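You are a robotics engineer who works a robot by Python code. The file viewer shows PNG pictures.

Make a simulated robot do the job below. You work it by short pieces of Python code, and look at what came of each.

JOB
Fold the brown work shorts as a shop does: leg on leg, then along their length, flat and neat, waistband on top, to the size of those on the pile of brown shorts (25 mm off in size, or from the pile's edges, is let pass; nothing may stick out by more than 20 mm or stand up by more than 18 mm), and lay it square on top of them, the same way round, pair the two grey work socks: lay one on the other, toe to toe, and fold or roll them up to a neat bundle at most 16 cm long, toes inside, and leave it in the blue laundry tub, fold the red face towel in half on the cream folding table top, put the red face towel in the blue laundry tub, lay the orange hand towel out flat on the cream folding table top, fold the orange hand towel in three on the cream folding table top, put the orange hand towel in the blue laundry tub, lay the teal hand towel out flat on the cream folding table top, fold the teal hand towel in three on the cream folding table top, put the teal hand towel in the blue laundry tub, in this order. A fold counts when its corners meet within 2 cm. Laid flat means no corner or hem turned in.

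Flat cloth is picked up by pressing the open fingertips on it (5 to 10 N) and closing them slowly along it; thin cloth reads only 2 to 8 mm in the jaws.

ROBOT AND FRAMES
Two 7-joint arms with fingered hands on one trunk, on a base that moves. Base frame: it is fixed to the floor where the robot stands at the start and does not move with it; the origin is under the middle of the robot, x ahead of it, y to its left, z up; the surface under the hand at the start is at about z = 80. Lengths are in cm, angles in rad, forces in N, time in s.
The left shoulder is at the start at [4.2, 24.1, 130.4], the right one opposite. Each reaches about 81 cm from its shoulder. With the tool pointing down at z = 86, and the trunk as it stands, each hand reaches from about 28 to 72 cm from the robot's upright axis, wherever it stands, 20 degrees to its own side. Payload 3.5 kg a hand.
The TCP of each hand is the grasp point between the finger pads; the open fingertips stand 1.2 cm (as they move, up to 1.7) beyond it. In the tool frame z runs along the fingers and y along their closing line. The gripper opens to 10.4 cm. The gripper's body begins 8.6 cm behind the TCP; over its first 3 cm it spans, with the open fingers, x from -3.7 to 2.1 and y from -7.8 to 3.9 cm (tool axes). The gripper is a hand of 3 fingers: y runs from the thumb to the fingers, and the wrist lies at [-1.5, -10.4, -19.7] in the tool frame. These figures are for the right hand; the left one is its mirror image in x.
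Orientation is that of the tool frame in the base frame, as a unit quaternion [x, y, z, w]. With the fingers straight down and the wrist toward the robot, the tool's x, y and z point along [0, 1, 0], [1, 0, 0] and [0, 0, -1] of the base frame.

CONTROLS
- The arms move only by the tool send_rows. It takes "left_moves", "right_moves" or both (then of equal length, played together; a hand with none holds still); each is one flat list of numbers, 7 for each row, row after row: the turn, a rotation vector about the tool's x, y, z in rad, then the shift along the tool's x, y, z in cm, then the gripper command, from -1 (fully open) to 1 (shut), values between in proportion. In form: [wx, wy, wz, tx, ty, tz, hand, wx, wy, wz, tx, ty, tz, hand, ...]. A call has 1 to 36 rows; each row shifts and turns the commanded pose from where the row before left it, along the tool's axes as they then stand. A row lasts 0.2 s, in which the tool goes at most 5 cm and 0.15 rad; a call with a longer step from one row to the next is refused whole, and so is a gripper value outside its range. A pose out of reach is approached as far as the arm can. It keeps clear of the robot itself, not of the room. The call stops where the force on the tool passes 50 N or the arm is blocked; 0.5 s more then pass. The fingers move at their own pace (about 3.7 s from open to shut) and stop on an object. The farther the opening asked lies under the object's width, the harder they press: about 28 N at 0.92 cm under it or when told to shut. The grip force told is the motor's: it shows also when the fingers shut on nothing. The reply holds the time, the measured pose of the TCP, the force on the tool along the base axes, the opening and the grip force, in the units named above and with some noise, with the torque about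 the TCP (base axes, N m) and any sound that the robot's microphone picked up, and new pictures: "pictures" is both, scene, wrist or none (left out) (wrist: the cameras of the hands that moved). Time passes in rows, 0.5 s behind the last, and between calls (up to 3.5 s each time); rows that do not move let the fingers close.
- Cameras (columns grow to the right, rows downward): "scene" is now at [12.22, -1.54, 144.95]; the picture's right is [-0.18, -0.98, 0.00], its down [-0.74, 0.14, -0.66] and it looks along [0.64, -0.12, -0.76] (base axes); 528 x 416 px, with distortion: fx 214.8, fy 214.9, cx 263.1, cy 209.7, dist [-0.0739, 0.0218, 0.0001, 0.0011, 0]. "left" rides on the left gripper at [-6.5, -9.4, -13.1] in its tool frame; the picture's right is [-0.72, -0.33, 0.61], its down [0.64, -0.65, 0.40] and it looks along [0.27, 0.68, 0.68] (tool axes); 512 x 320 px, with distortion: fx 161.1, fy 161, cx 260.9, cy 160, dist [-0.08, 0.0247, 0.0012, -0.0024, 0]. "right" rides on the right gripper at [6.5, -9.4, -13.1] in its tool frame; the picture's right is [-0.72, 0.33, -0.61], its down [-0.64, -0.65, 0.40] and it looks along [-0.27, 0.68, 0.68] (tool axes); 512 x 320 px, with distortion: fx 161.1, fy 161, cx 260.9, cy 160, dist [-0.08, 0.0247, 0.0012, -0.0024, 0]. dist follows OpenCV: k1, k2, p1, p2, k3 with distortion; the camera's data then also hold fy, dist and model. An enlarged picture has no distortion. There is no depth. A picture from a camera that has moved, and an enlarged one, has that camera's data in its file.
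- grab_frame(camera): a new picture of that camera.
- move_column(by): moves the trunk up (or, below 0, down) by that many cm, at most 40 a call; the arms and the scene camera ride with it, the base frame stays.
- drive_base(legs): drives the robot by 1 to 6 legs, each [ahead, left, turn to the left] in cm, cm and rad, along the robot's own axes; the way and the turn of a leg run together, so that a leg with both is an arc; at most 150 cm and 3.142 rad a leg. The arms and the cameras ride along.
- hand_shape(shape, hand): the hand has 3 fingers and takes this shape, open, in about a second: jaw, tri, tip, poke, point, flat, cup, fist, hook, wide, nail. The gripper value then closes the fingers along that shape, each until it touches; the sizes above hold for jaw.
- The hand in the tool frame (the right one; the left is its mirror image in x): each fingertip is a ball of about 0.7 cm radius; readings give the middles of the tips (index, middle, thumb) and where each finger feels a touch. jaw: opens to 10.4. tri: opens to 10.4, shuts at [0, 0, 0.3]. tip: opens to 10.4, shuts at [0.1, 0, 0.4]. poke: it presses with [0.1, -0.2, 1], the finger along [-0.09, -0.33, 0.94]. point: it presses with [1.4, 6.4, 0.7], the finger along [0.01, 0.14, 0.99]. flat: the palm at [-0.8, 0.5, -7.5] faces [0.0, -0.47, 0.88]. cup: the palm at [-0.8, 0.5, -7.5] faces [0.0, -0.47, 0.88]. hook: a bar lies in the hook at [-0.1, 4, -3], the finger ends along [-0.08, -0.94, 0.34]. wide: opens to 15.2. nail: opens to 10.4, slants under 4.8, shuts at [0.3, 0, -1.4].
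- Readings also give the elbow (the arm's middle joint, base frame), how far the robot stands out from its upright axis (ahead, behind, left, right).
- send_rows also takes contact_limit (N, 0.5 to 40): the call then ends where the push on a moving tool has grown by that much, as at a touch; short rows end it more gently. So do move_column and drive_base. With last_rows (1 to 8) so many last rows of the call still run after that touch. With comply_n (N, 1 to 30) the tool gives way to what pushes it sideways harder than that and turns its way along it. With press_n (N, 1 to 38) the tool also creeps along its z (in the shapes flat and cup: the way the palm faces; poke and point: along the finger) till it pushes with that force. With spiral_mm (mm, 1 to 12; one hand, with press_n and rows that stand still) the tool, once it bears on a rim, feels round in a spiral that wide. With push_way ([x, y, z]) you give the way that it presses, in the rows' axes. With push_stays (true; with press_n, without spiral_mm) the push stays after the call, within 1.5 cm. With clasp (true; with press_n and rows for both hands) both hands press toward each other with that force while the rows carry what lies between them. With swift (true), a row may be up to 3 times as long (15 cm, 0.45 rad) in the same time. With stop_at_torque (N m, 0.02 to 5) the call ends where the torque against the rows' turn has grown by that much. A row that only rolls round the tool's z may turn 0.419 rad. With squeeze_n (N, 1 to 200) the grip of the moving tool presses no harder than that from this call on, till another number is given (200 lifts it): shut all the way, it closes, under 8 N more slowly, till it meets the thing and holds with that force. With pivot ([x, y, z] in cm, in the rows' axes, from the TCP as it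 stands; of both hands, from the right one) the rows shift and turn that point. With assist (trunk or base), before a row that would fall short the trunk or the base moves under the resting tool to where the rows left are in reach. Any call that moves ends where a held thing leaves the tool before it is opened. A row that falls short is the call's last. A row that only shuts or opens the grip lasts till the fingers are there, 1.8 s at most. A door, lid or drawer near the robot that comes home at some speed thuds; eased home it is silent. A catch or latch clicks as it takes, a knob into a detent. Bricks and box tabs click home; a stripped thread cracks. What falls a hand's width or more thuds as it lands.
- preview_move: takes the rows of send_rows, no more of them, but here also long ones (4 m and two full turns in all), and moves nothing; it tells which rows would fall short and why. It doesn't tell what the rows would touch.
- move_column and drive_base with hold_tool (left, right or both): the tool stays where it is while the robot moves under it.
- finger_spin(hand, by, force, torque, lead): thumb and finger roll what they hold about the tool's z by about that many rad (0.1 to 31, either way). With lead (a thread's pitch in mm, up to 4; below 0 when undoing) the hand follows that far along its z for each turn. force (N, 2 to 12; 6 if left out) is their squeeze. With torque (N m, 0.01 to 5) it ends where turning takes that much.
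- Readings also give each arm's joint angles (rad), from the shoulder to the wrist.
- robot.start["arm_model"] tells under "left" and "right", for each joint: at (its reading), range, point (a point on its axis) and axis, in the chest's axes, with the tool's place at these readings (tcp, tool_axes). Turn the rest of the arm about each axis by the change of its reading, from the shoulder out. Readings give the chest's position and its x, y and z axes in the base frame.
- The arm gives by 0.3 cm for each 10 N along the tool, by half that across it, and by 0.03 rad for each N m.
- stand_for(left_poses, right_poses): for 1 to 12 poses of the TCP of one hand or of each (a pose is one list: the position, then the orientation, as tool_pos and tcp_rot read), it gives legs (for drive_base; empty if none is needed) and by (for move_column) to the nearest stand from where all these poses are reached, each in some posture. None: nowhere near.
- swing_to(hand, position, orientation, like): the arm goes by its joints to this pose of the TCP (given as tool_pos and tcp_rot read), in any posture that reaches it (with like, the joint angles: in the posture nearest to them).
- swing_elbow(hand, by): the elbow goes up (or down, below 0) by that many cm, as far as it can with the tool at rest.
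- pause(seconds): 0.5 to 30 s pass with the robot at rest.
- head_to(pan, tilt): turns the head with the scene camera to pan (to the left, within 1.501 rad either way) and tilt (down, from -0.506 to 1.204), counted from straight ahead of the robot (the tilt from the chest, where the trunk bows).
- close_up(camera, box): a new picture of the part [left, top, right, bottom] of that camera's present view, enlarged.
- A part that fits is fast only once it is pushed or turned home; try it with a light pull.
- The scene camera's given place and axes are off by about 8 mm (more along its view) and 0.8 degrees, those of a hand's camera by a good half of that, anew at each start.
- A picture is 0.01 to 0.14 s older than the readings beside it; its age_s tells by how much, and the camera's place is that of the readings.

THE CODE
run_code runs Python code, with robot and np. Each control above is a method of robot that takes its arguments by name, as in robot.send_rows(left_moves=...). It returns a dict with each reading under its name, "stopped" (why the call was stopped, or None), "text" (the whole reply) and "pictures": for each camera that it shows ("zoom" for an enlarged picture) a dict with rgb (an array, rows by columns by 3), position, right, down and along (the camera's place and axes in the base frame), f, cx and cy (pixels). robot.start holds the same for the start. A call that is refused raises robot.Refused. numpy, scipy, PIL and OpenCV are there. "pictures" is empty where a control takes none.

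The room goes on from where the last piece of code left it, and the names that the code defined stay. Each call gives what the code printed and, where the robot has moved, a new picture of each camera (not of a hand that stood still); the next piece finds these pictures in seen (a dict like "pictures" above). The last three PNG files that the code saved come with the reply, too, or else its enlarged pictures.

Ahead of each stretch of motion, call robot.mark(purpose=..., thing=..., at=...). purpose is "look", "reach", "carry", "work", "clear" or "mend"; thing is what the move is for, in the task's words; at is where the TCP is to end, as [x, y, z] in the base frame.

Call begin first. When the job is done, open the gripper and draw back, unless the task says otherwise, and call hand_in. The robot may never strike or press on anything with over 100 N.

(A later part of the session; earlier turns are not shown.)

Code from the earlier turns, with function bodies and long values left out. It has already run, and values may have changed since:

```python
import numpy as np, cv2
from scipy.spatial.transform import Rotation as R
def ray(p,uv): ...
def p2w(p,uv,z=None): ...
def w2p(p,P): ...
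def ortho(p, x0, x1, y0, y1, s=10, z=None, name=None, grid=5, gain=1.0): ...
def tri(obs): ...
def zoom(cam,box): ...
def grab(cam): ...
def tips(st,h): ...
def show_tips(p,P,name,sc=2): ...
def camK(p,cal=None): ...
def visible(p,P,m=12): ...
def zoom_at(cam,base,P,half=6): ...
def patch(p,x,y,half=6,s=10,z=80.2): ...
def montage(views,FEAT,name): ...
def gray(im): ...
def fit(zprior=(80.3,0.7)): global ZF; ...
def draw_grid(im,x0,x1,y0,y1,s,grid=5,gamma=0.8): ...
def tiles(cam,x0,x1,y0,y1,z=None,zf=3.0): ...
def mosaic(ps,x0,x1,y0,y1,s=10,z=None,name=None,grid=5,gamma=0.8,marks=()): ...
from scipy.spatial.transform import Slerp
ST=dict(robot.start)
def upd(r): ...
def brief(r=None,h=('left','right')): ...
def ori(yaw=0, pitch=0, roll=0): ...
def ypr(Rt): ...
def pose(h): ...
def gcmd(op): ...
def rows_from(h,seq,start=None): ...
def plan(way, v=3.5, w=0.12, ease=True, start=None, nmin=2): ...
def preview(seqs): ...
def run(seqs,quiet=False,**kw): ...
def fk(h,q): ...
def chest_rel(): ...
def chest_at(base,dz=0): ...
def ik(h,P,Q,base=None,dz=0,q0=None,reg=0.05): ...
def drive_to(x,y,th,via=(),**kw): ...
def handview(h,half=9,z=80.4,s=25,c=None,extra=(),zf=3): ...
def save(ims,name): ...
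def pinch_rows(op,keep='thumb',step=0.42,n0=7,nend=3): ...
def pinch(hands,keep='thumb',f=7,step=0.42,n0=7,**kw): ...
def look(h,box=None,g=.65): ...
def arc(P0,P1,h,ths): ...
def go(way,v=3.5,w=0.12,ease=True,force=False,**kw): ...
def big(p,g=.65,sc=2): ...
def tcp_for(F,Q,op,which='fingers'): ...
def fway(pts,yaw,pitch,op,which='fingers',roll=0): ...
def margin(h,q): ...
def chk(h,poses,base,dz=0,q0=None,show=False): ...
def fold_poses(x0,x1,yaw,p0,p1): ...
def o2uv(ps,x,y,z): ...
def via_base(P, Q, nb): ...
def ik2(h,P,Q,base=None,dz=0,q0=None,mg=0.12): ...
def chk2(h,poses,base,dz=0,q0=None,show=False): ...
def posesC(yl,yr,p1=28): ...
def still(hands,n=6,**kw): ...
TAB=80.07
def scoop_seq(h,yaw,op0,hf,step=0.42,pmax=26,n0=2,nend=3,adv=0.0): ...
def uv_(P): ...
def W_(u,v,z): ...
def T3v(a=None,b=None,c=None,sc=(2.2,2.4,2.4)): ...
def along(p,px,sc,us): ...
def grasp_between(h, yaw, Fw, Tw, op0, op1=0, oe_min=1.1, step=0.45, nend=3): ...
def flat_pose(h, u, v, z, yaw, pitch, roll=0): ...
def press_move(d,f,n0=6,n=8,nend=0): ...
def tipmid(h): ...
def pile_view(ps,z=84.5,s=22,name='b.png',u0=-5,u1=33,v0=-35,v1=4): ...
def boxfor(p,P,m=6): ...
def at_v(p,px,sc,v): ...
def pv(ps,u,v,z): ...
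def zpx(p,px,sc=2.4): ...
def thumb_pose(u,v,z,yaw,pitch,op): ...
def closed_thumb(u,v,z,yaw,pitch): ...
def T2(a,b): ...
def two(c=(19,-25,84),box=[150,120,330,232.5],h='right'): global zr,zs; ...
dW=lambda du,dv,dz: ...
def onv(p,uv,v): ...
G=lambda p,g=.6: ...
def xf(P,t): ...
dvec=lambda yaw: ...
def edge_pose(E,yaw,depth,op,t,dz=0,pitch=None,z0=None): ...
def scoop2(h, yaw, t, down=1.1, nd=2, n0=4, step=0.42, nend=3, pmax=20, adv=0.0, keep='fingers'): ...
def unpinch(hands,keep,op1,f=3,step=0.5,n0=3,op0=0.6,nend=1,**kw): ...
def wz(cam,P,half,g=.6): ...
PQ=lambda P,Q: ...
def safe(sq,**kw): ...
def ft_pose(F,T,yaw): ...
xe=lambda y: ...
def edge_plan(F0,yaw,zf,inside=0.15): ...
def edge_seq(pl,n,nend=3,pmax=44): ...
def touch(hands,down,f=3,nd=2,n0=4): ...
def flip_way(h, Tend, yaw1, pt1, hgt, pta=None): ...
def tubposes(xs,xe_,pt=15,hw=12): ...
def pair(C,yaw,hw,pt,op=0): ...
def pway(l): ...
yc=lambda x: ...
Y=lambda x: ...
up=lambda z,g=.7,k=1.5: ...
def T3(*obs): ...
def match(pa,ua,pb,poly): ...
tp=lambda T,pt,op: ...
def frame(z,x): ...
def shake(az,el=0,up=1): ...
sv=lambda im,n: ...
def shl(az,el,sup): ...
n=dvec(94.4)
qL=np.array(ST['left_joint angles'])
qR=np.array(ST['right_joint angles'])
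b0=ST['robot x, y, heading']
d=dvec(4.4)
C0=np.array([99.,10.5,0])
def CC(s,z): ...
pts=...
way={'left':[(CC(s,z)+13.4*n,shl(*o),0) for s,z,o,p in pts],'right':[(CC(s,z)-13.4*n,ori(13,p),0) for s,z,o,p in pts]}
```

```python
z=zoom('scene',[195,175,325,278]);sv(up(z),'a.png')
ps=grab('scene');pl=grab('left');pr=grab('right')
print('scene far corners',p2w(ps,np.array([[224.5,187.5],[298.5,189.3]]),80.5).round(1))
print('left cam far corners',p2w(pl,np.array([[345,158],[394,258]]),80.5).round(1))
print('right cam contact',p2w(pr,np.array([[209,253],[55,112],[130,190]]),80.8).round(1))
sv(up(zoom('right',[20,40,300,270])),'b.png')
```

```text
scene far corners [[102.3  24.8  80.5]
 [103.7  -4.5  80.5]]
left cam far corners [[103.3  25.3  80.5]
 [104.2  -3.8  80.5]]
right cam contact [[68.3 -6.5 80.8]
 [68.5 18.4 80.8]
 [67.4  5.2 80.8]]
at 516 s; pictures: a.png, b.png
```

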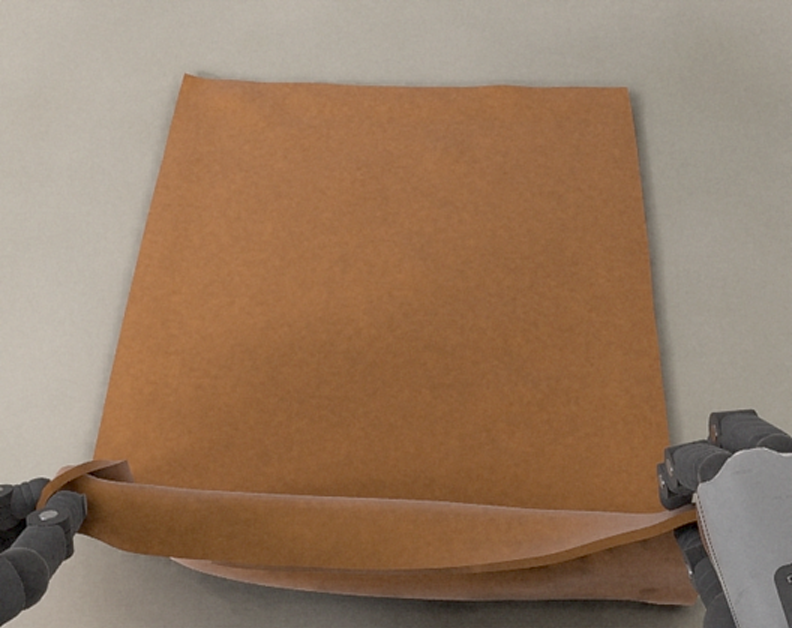

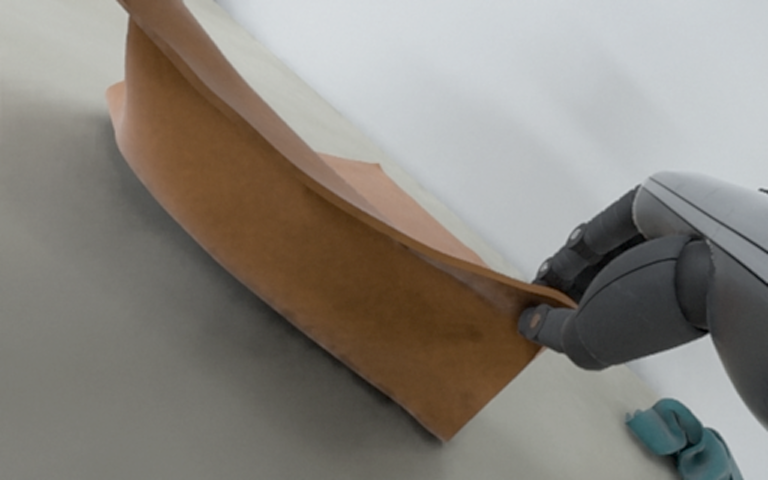

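```python
robot.mark(purpose='work',thing='orange hand towel (lay it out flat)',at=[67.1,-5.3,90.9])
r=drive_to(4.8,3.2,0.077,hold_tool='both')
ps=grab('scene');sv(up(ps,k=2),'a.png')
```

```text
legs [[-23.053, 1.71, 0.07]]
t 521.0 stopped: None base [4.74, 3.53, 0.075] chest [8.41, 3.64, 124.0]
  left pos [65.08, 21.22, 90.95] ypr [ 77.4 -25.5 -63.5] F [-2.8, 0.3, 4.6] open 0.74 grip 14.1 q [ 0.46  0.13 -0.53  1.63 -0.36 -1.17  2.5 ] elb [21.1, 31.1, 96.5]
  right pos [67.16, -5.18, 90.98] ypr [13.4 38.   0.1] F [-2.0, 1.7, 1.2] open 0.42 grip 14.1 q [ 0.83  0.61 -1.21  1.65 -0.42 -0.8   1.47] elb [31.6, -33.8, 104.9]
at 521 s; pictures: scene, a.png
```

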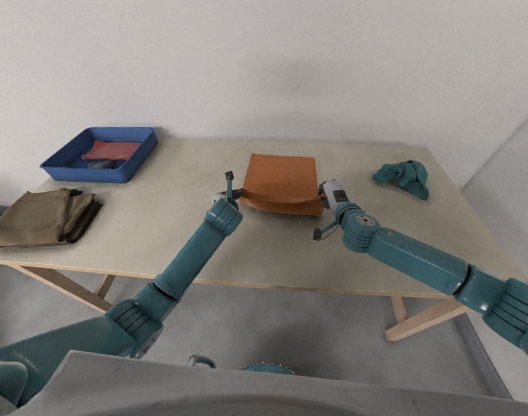

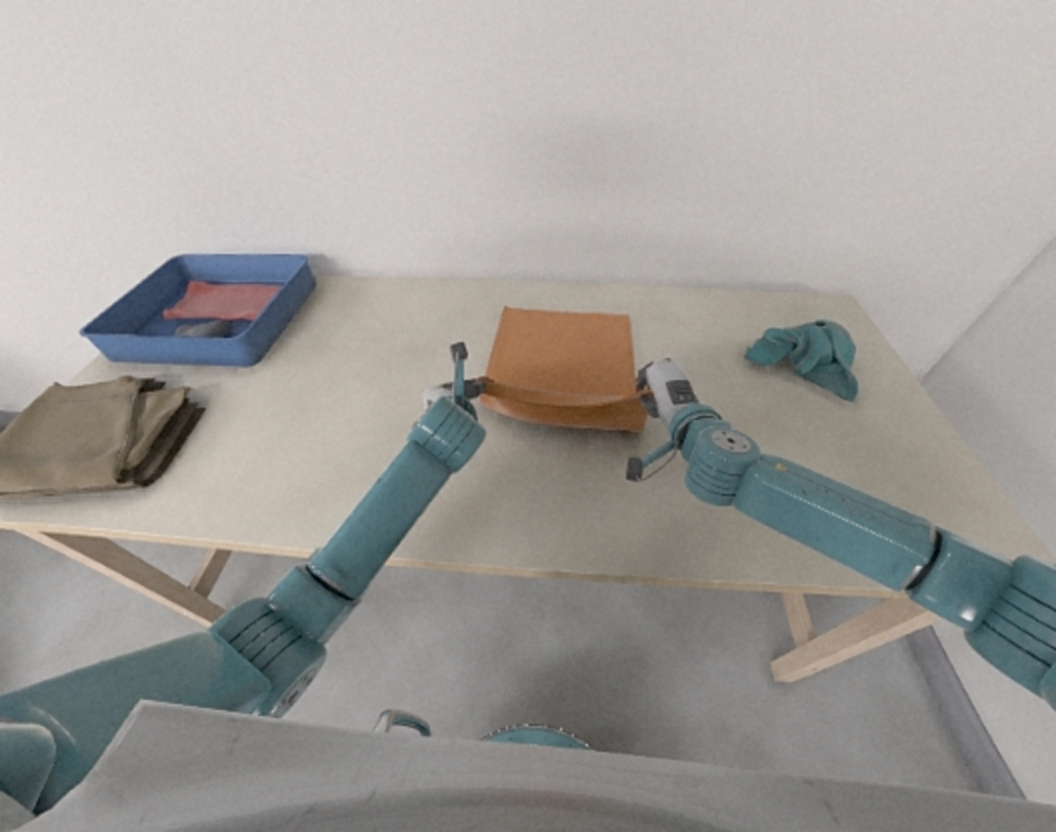

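```python
pts=[(-40,87,(-25,-25,30),34,13.4),(-48,84.6,(-26,-27,30),30,13.45),(-54.3,82.9,(-27,-30,30),26,13.5)]
way={'left':[(CC(s,z)+hw*n,shl(*o),0) for s,z,o,p,hw in pts],'right':[(CC(s,z-(.4 if s<-50 else 0))-hw*n,ori(13,p),0) for s,z,o,p,hw in pts]}
robot.mark(purpose='work',thing='orange hand towel (lay it out flat)',at=[float(x) for x in way['right'][-1][0]])
r=go(way,v=1.7,w=0.1)
sv(up(zoom('scene',[200,150,360,300]),g=.8),'a.png');sv(np.hstack([look('left'),look('right')]),'b.png')
```

```text
t 524.8 stopped: None base [4.74, 3.53, 0.075] chest [8.36, 3.67, 124.06]
  left pos [43.82, 19.77, 82.91] ypr [ 78.8 -25.4 -56.6] F [-2.6, 0.6, 4.3] open 0.74 grip 13.5 q [-0.14  0.29 -0.65  2.09 -0.62 -1.21  2.63] elb [3.1, 34.3, 94.8]
  right pos [45.78, -7.08, 82.52] ypr [13. 26.  0.] F [-0.9, 1.1, 1.1] open 0.42 grip 14.4 q [ 0.44  0.79 -1.33  2.12 -0.61 -1.13  1.51] elb [21.9, -39.0, 102.2]
  >> left joints allow a turn about the tool's z of: [6.109, -1.222] | right joints allow a turn about the tool's z of: [1.92, -1.745]
at 525 s; pictures: scene, right, left, a.png, b.png
```

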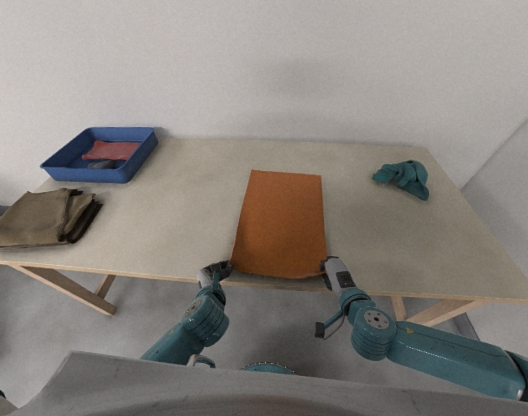

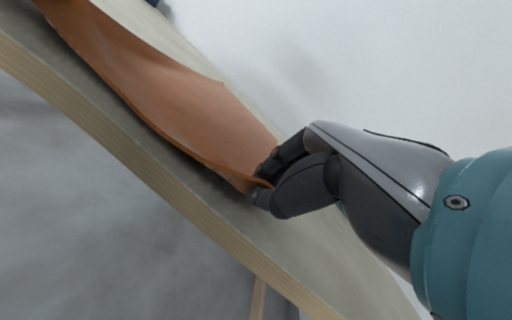

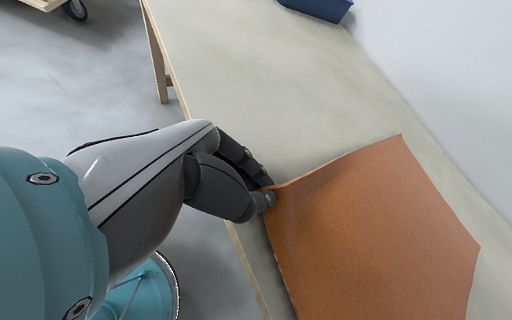

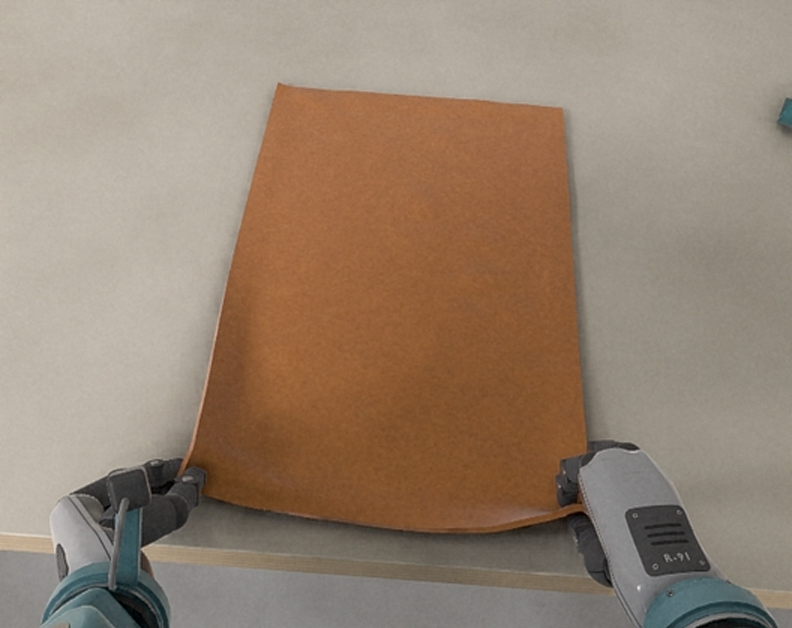

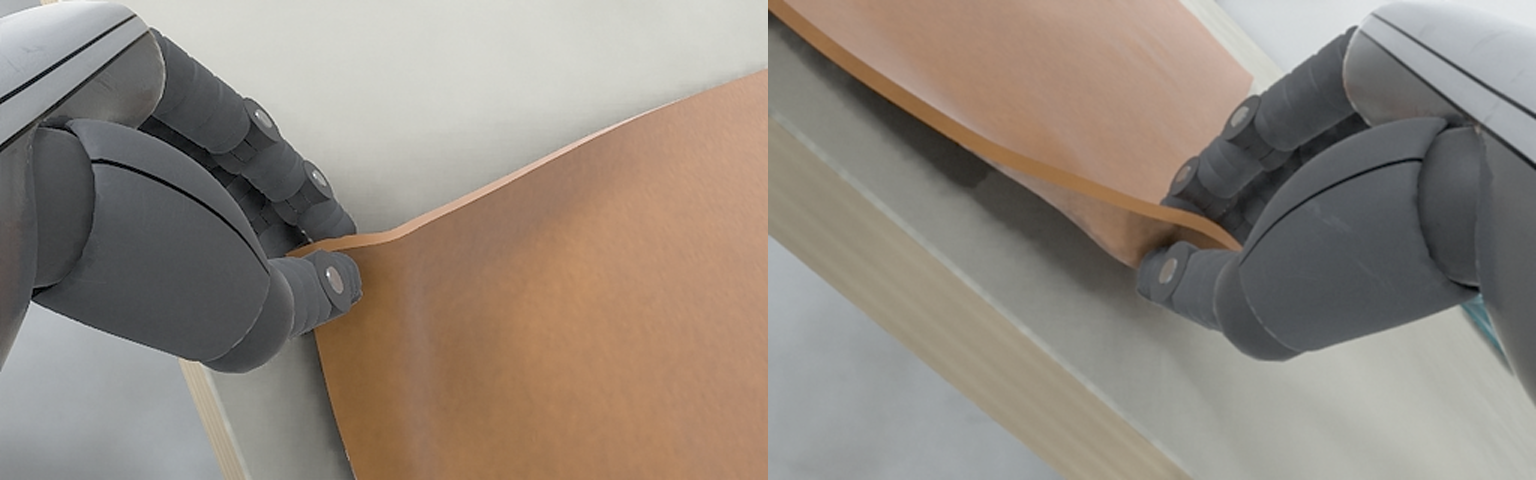

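```python
pL,QL=pose('left');pR,QR=pose('right')
L1=pL+QL.apply([0,-1.1,0]);R1=pR+QR.apply([0,1.1,0])
L2=L1-3.2*d+1.6*n+[0,0,.2];R2=R1-3.6*d-0.4*n+[0,0,.5]
HL=(np.array([41.,18.9,88.]),ori(4.4,22),4.6);HR=(np.array([43.,-6.6,88.]),ori(4.4,22),4.6)
sl=Slerp([0,1],R.concatenate([QL,HL[1]]))
s1=plan({'left':[(L1,QL,2.8)],'right':[(R1,QR,2.8)]},v=.5,ease=False)
s1={h:[(p,Q,max(o,0.6+2.2*(i+1)/len(s))) for i,(p,Q,o) in enumerate(s)]+[s[-1]] for h,s in s1.items()}
s2=plan({'left':[(L2,QL,3.0),(L2-1.5*d+[0,0,3],sl(.2),3.4),HL],'right':[(R2,QR,3.0),(R2-1.2*d+[0,0,2.2],QR,3.4),HR]},v=1.3,w=0.125,start={h:s1[h][-1] for h in s1})
sq={h:s1[h]+s2[h] for h in s1};print(len(s1['left']),len(sq['left']))
robot.mark(purpose='clear',thing='orange hand towel',at=[43,-6.6,88])
r=safe(sq)
sv(up(zoom('scene',[200,150,360,300]),g=.8),'a.png')
```

```text
6 25
t 530.4 stopped: None base [4.74, 3.53, 0.075] chest [8.36, 3.67, 124.01]
  left pos [41.01, 18.97, 87.96] ypr [ 4.7 21.7 -0.2] F [-0.7, 0.3, 1.4] open 4.48 grip 0.1 q [ 0.24  0.65 -1.08  2.35 -0.53 -1.43  1.21] elb [12.1, 44.3, 98.6]
  right pos [43.06, -6.6, 88.0] ypr [ 4.2 22.   0.2] F [-1.2, 1.1, 0.9] open 4.38 grip 0.2 q [ 0.42  0.71 -1.27  2.35 -0.5  -1.5   1.36] elb [22.0, -37.0, 100.6]
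  >> left joints allow a turn about the tool's z of: [5.585, -1.222] | right joints allow a turn about the tool's z of: [1.222, -5.585]
at 530 s; pictures: scene, right, left, a.png
```

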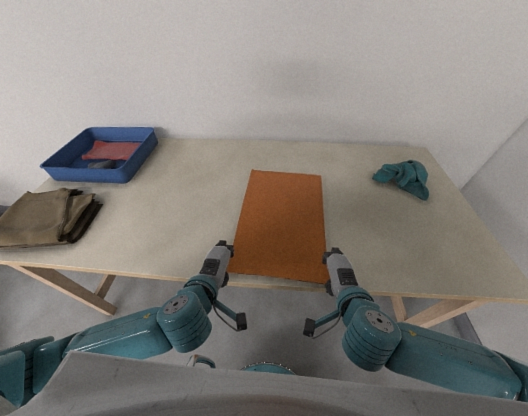

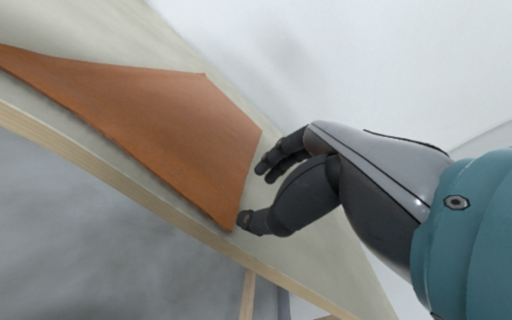

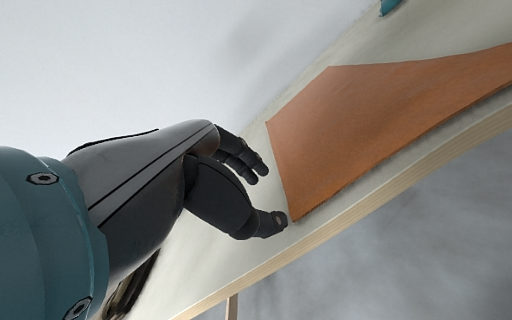

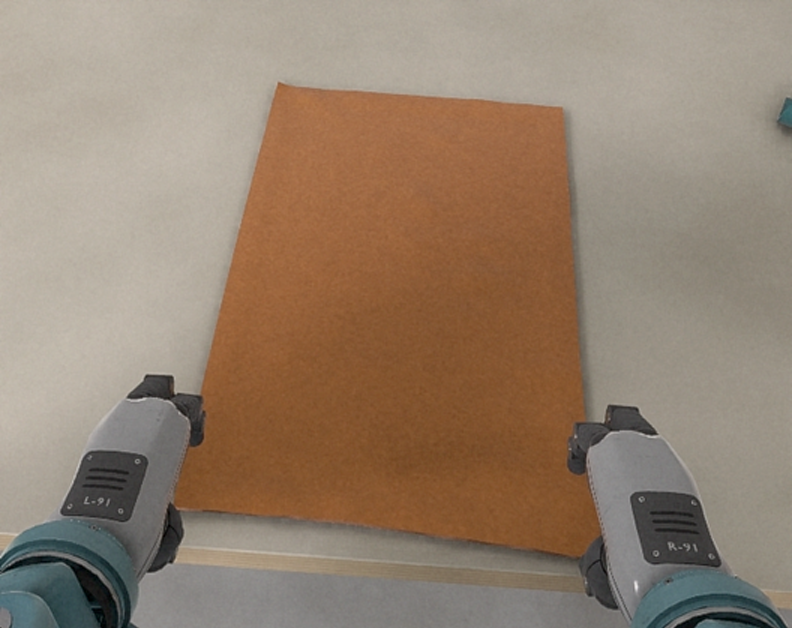

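```python
upd(robot.pause(seconds=1.0))
def rect(cam,x0,x1,y0,y1,s=12,z=80.45,zf=3,grid=5):
    ps=tiles(cam,x0,x1,y0,y1,z=z,zf=zf);return draw_grid(mosaic(ps,x0,x1,y0,y1,s=s,z=z),x0,x1,y0,y1,s,grid=grid,gamma=.7)
sv(rect('scene',36,100,-15,32,s=14),'a.png')
sv(np.hstack([handview('left',half=8,c=np.array([45,19,80])),handview('right',half=8,c=np.array([45,-6,80]))]),'b.png')
```

```text
at 531 s; pictures: scene, a.png, b.png
```

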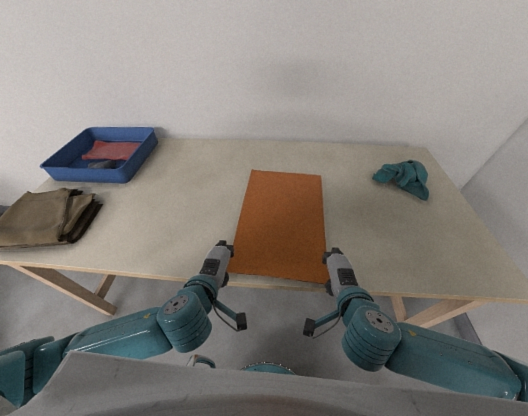

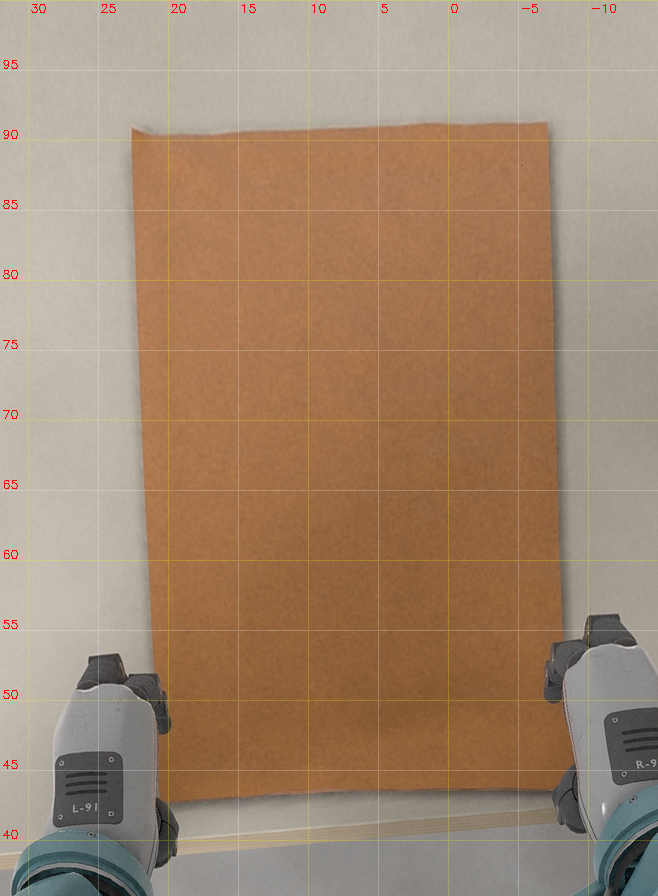

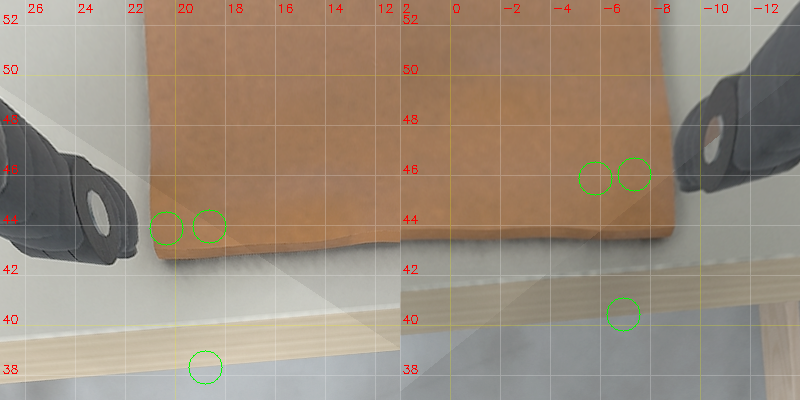

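```python
yw=4.0
F0={'left':[45.1,19.05],'right':[46.0,-6.9]};EP={};way={}
for h in F0:
    EP[h]=edge_plan(F0[h],yw,TAB+0.93);EP[h]['T']=EP[h]['T']+[0,0,.1]
    p,Q,op=ft_pose(EP[h]['F0']-[0,0,.13],EP[h]['T']-[0,0,.13],yw)
    way[h]=[(p+[0,0,2.2]-0.35*dvec(yw),Q,op),(p,Q,op)];print(h,p.round(2),ypr(Q),op,EP[h]['T'])
robot.mark(purpose='reach',thing='orange hand towel (near corners)',at=[float(x) for x in way['right'][-1][0]])
r=go(way,v=1.1)
print(tips(ST,'left').round(2),tips(ST,'right').round(2))
sv(np.hstack([look('left'),look('right')]),'b.png')
```

```text
left [42.04 18.84 80.22] [ 4.   18.52 -0.  ] 4.770259414210748 [39.19 18.64 79.1 ]
right [43.54 -7.07 80.21] [ 4.   23.03  0.  ] 3.594787349648274 [41.34 -7.23 79.1 ]
t 533.8 stopped: None base [4.73, 3.53, 0.075] chest [8.3, 3.66, 124.1]
  left pos [42.07, 18.83, 80.39] ypr [ 3.8 19.1  0. ] F [-1.3, -0.2, 4.4] open 4.67 grip 0.0 q [ 0.23  0.62 -1.1   2.09 -0.56 -1.23  1.32] elb [11.9, 43.4, 98.2]
  right pos [43.49, -7.1, 80.39] ypr [ 4.2 23.3 -0.4] F [-2.3, 0.3, 5.5] open 3.71 grip 0.1 q [ 0.37  0.69 -1.34  2.08 -0.65 -1.32  1.54] elb [20.7, -36.6, 99.9]
  >> left joints allow a turn about the tool's z of: [1.92, -1.396] | right joints allow a turn about the tool's z of: [1.745, -1.92]
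[[45.06 18.41 80.95]
 [44.95 20.14 80.95]
 [39.29 18.7  79.08]] [[45.93 -6.39 81.02]
 [46.   -8.12 80.97]
 [41.21 -7.35 79.  ]]
at 534 s; pictures: scene, right, left, b.png
```

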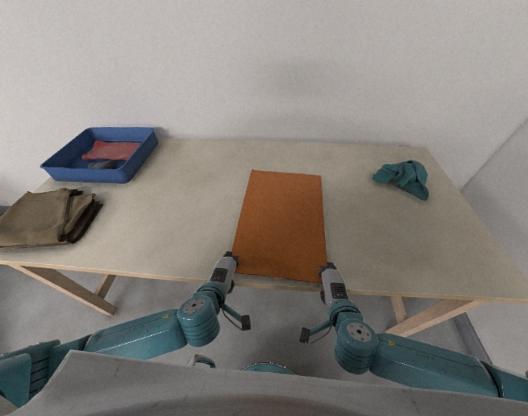

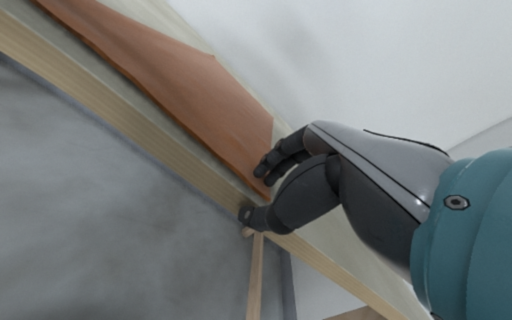

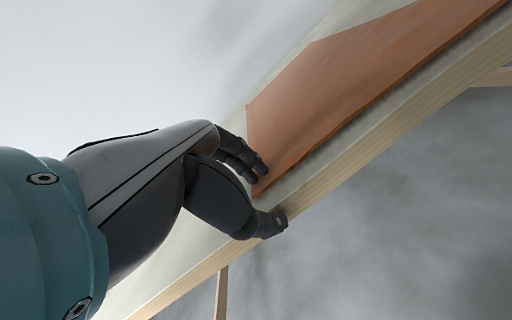

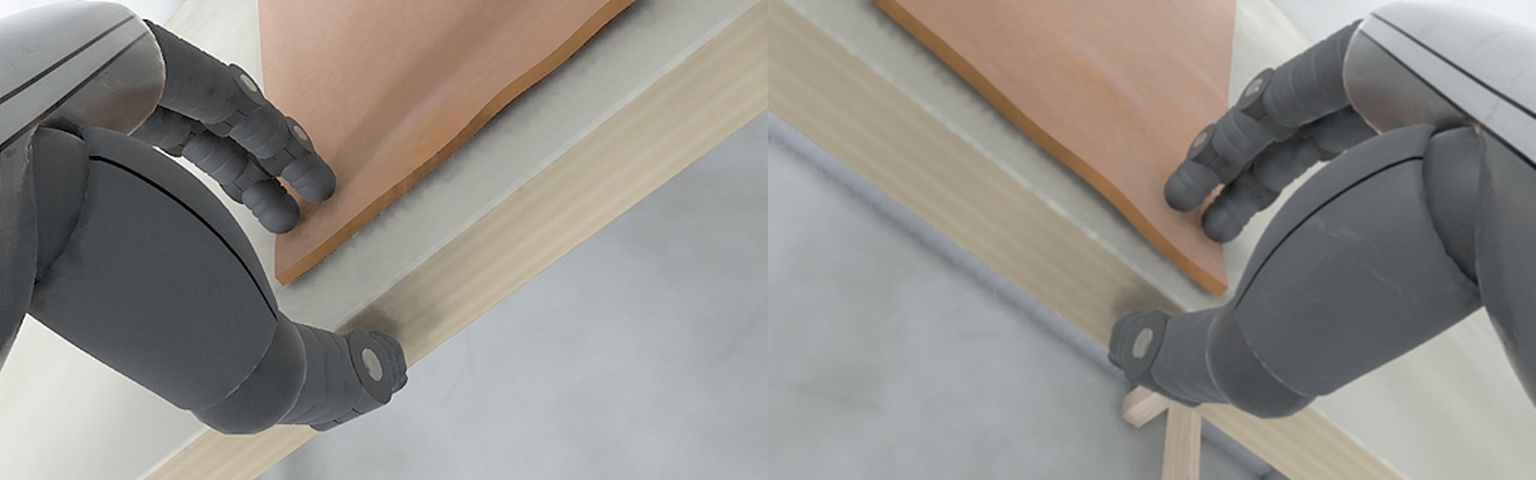

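```python
r=safe({h:edge_seq(EP[h],13) for h in EP},squeeze_n=9)
sv(np.hstack([look('left'),look('right')]),'b.png');sv(rect('scene',34,96,-15,32,s=14),'a.png')
```

```text
t 538.1 stopped: None base [4.74, 3.53, 0.075] chest [8.3, 3.67, 124.09]
  left pos [39.51, 18.66, 80.73] ypr [ 4.  46.6  0.1] F [0.0, 0.9, 10.0] open 0.0 grip 8.9 q [ 0.05  0.58 -1.21  1.85 -1.41 -1.21  1.83] elb [7.0, 42.1, 97.2]
  right pos [41.71, -7.15, 80.73] ypr [ 3.8 46.7  0.1] F [-2.1, 0.2, 9.3] open 0.0 grip 4.8 q [ 0.23  0.63 -1.44  1.86 -1.3  -1.37  1.88] elb [17.1, -35.4, 98.2]
  >> right_touch: [-, -, [-0.03, -0.06, 1.0]] | left joints allow a turn about the tool's z of: [4.887, -1.745] | right joints allow a turn about the tool's z of: [2.094, -4.887]
at 538 s; pictures: scene, right, left, b.png, a.png
```

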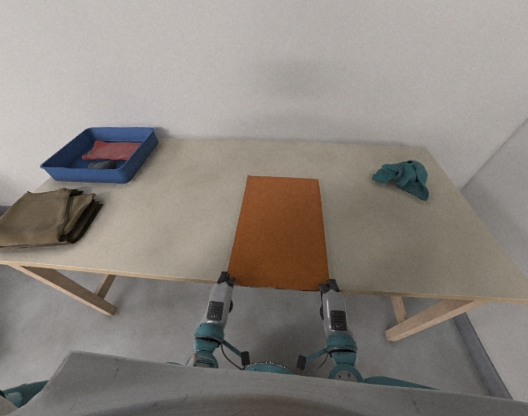

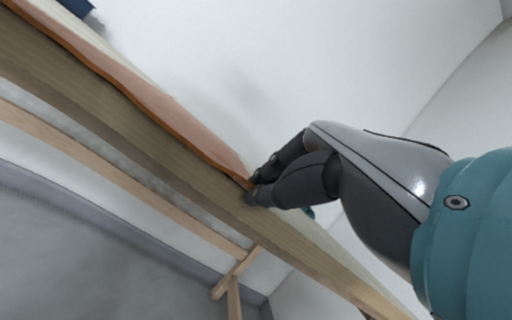

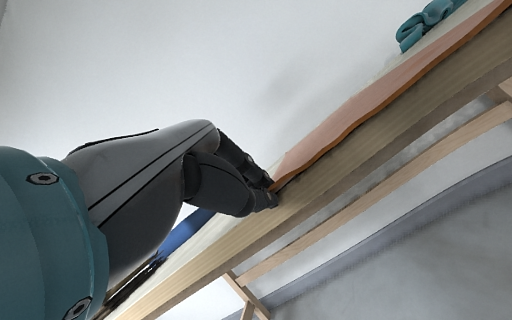

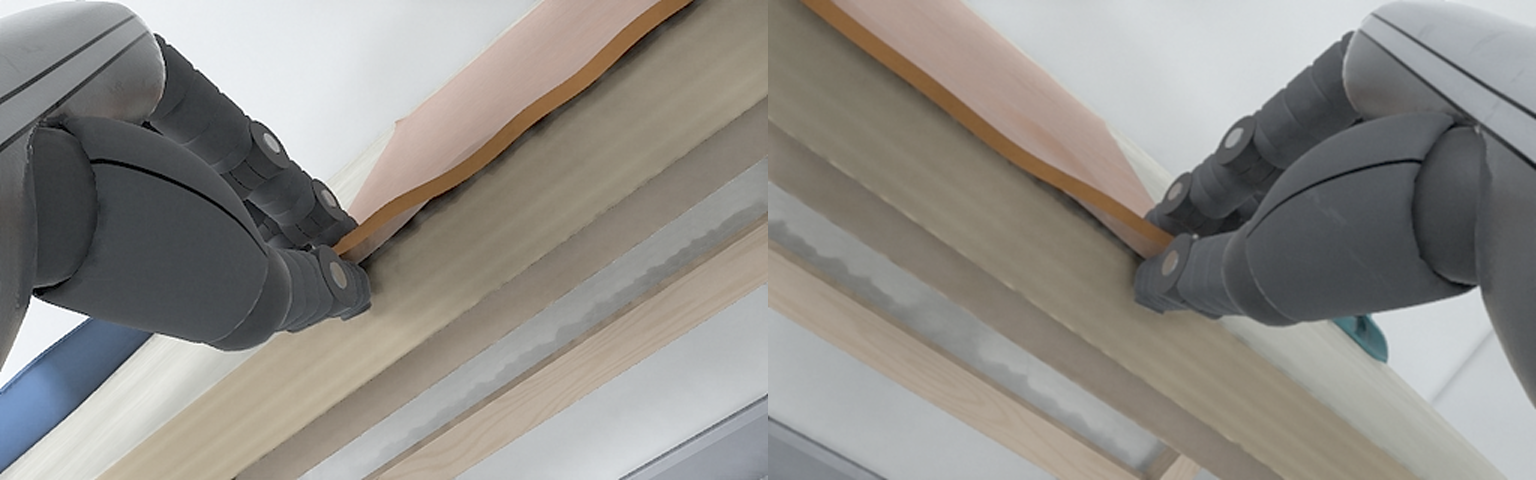

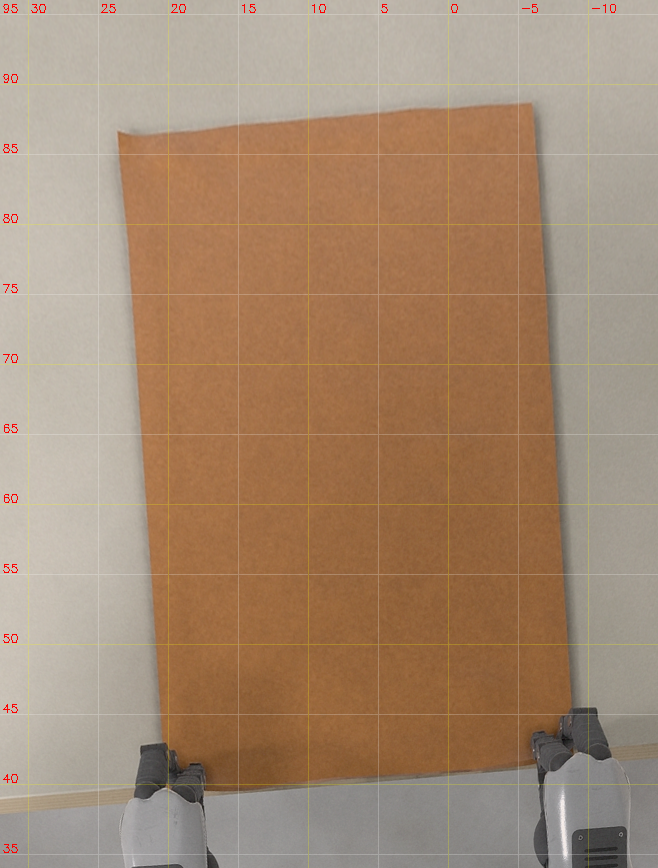

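```python
yw=4.2;d=dvec(yw);n=dvec(yw+90)
FL=np.array([86.2,23.55,0]);FR=np.array([88.7,-5.95,0])
Tend={'left':FL-(16.8+1.8)*d-1.55*n+[0,0,81.75],'right':FR-(16.8+1.8)*d+1.85*n+[0,0,81.75]}
FW={h:flip_way(h,Tend[h],yw,-4,14.0) for h in Tend}
for h in FW: print(h,[(p.round(1).tolist(),round(ypr(Q)[1])) for p,Q,o in FW[h]])
_=preview(plan(FW,v=1.7))
robot.mark(purpose='work',thing='orange hand towel (fold the near third over)',at=[float(x) for x in FW['right'][-1][0]])
r=go({h:[(pose(h)[0]+[0,0,1.3],None,0),(pose(h)[0]+1.5*d+[0,0,3.6],ori(yw,42),0)] for h in FW},v=1.0)
sv(np.hstack([look('left'),look('right')]),'b.png')
```

```text
left [([41.0, 18.8, 82.5], 44), ([46.8, 19.2, 87.9], 32), ([52.3, 19.6, 92.9], 22), ([55.7, 19.8, 93.1], 16), ([61.2, 20.2, 88.6], 7), ([66.3, 20.5, 84.4], -1), ([68.5, 20.7, 82.1], -4)]
right [([43.2, -7.1, 82.5], 44), ([49.0, -6.7, 87.9], 33), ([54.5, -6.4, 92.9], 22), ([58.0, -6.2, 93.1], 16), ([63.5, -5.8, 88.6], 7), ([68.6, -5.5, 84.4], -1), ([70.7, -5.4, 82.1], -4)]
preview: every row is in reach
left fingertips at the last pose, as now bent (base frame): [[69.2, 20.3, 81.0], [69.0, 21.8, 81.0], [67.7, 20.6, 81.2]]
right fingertips at the last pose, as now bent (base frame): [[71.5, -4.7, 80.9], [71.5, -6.5, 81.0], [70.1, -5.5, 81.1]]
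t 540.3 stopped: None base [4.74, 3.53, 0.075] chest [8.38, 3.68, 123.95]
  left pos [41.09, 18.8, 84.09] ypr [ 3.9 41.8  0.2] F [-1.3, -0.1, 2.7] open 0.0 grip 8.7 q [ 0.09  0.63 -1.17  2.05 -1.18 -1.2   1.61] elb [8.1, 43.4, 97.8]
  right pos [43.32, -7.05, 84.09] ypr [ 4.2 41.5  0. ] F [-2.7, 1.9, 0.9] open 0.0 grip 9.0 q [ 0.29  0.7  -1.4   2.05 -1.1  -1.35  1.7 ] elb [18.6, -36.8, 99.3]
  >> left joints allow a turn about the tool's z of: [5.236, -1.396] | right joints allow a turn about the tool's z of: [1.92, -5.236]
at 540 s; pictures: scene, right, left, b.png
```

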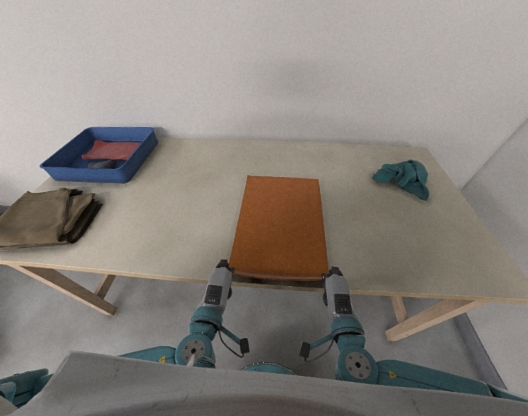

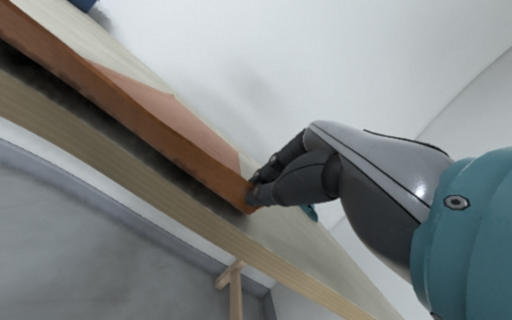

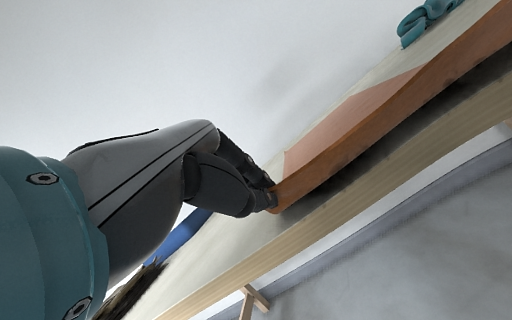

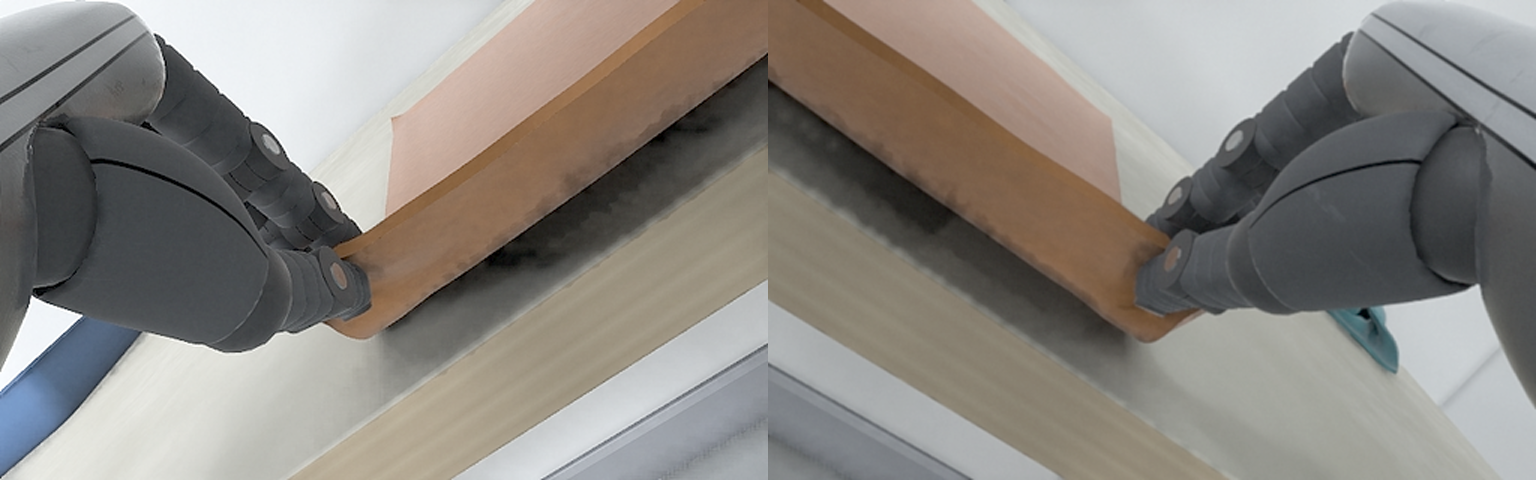

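```python
print(ST['left_fingertips'],ST['right_fingertips'])
sv(np.hstack([look('left',[235,165,315,215]),look('right',[215,165,295,215])]),'b.png')
```

```text
[[-0.52, 0.54, 0.54], [1.14, 0.32, 0.36], [-0.02, -0.83, 0.49]] [[0.62, 0.62, 0.54], [-1.24, 0.45, 0.48], [0.03, -0.74, 0.5]]
at 540 s; pictures: b.png
```

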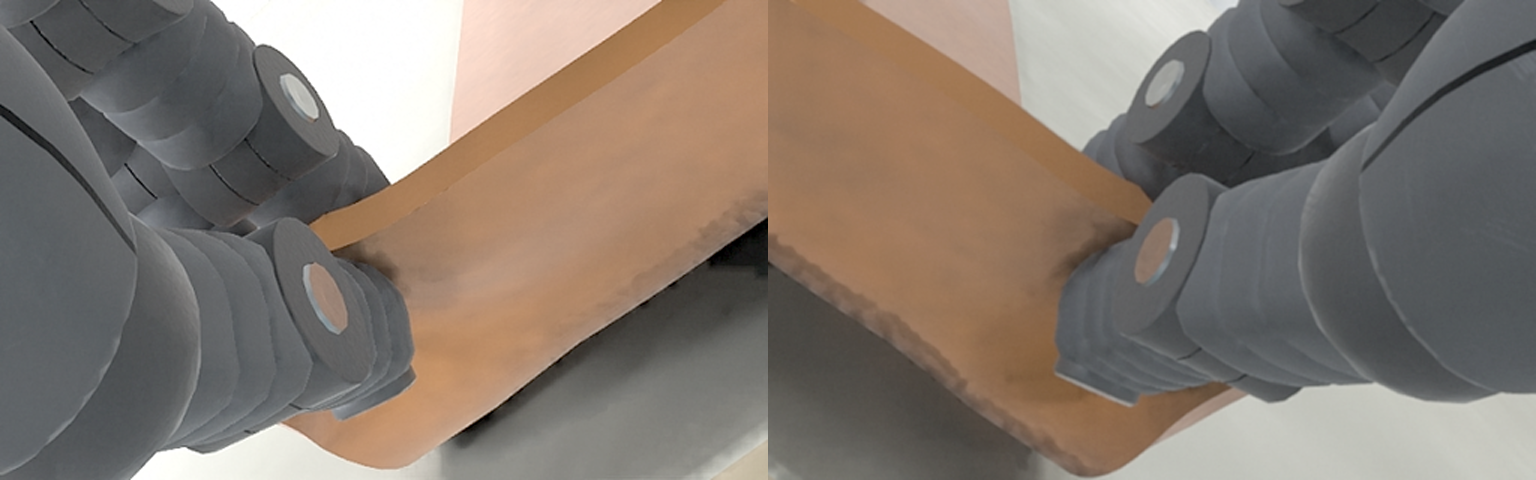

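```python
for h in FW: FW[h][-1]=(FW[h][-1][0]+[0,0,.15],)+FW[h][-1][1:]
r=go({h:FW[h][1:] for h in FW},v=1.7)
sv(np.hstack([look('left'),look('right')]),'b.png');sv(rect('scene',44,96,-15,32,s=14),'a.png')
```

```text
t 545.5 stopped: None base [4.73, 3.53, 0.075] chest [8.36, 3.66, 123.98]
  left pos [68.42, 20.71, 82.14] ypr [ 4.5 -4.3 -0.2] F [-0.1, -0.7, 0.5] open 0.0 grip 8.5 q [ 1.01  0.11 -0.84  0.83  0.39 -1.01  0.59] elb [33.3, 31.0, 106.7]
  right pos [70.72, -5.45, 82.23] ypr [ 4.3 -4.  -0.1] F [-0.9, 1.2, 0.0] open 0.0 grip 9.1 q [ 1.07  0.18 -1.02  0.83  0.52 -0.96  0.65] elb [38.0, -21.3, 107.9]
  >> left joints allow a turn about the tool's z of: [0.698, -0.524] | right joints allow a turn about the tool's z of: [0.698, -0.524]
at 546 s; pictures: scene, right, left, b.png, a.png
```

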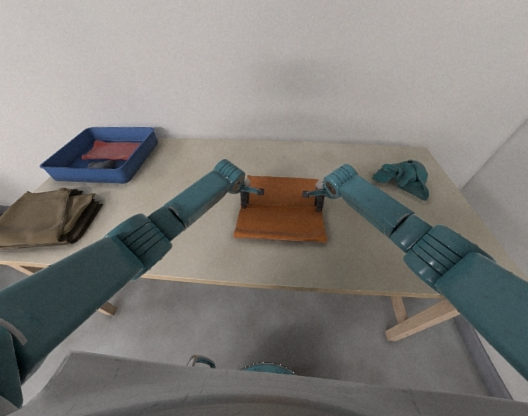

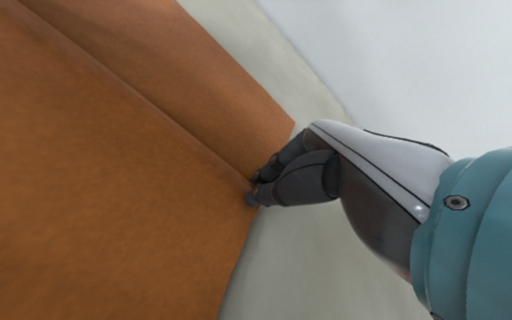

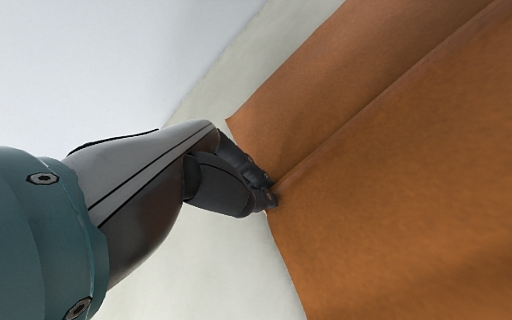

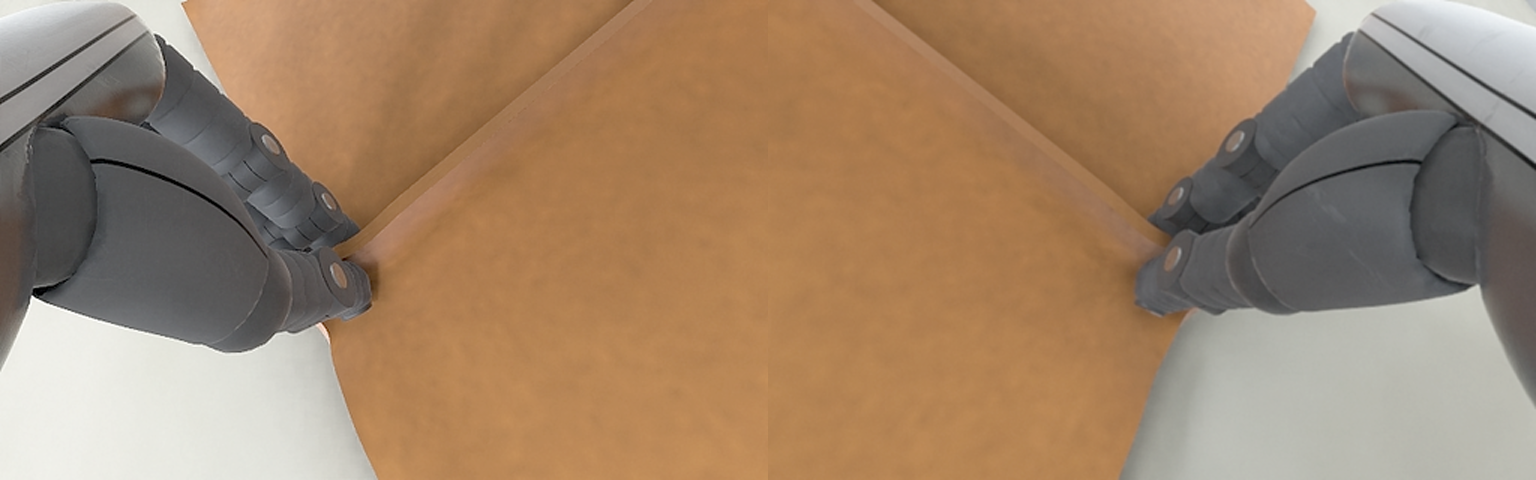

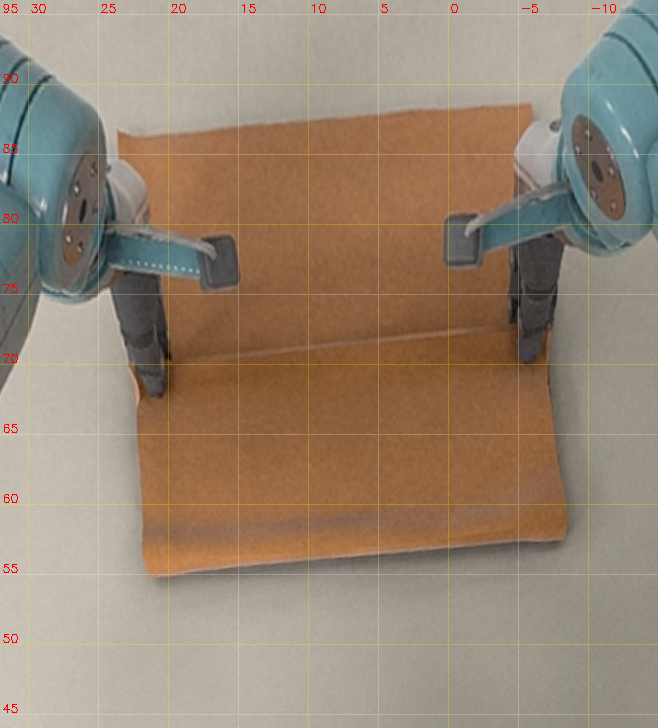

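```python
way={}
for h in('left','right'):
    p,Q=pose(h);T=p+Q.apply([0,-.75,.45]);Q1=ori(yw,3);T1=T+2.2*d+[0,0,-.1]
    way[h]=[(T1-Q1.apply([0,-.75,.45]),Q1,0)]
s1=plan(way,v=.7)
s2={}
for h in way:
    p1,Q1,_=way[h][0];s2[h]=[(p1+Q1.apply([0,max(0,o-.2)/2,0]),Q1,o) for o in (.5,1.0,1.5,2.0,2.5,3.0,3.0)]
sq={h:s1[h]+s2[h] for h in way}
r=safe(sq)
sv(np.hstack([look('left'),look('right')]),'b.png');sv(rect('scene',44,96,-15,32,s=14),'a.png')
```

```text
t 548.4 stopped: None base [4.74, 3.53, 0.075] chest [8.36, 3.67, 123.98]
  left pos [71.94, 21.05, 82.1] ypr [4.2 3.  0.1] F [-0.3, 0.6, 0.8] open 2.95 grip 0.0 q [ 1.05  0.05 -0.84  0.64  0.31 -0.8   0.6 ] elb [34.2, 29.1, 107.8]
  right pos [74.2, -5.18, 82.28] ypr [4.3 3.3 0.2] F [-0.3, 0.4, 0.2] open 2.92 grip 0.0 q [ 1.1   0.11 -1.02  0.65  0.46 -0.77  0.65] elb [38.4, -19.2, 108.6]
  >> left joints allow a turn about the tool's z of: [0.349, -0.349] | right joints allow a turn about the tool's z of: [0.349, -0.349]
at 548 s; pictures: scene, right, left, b.png, a.png
```

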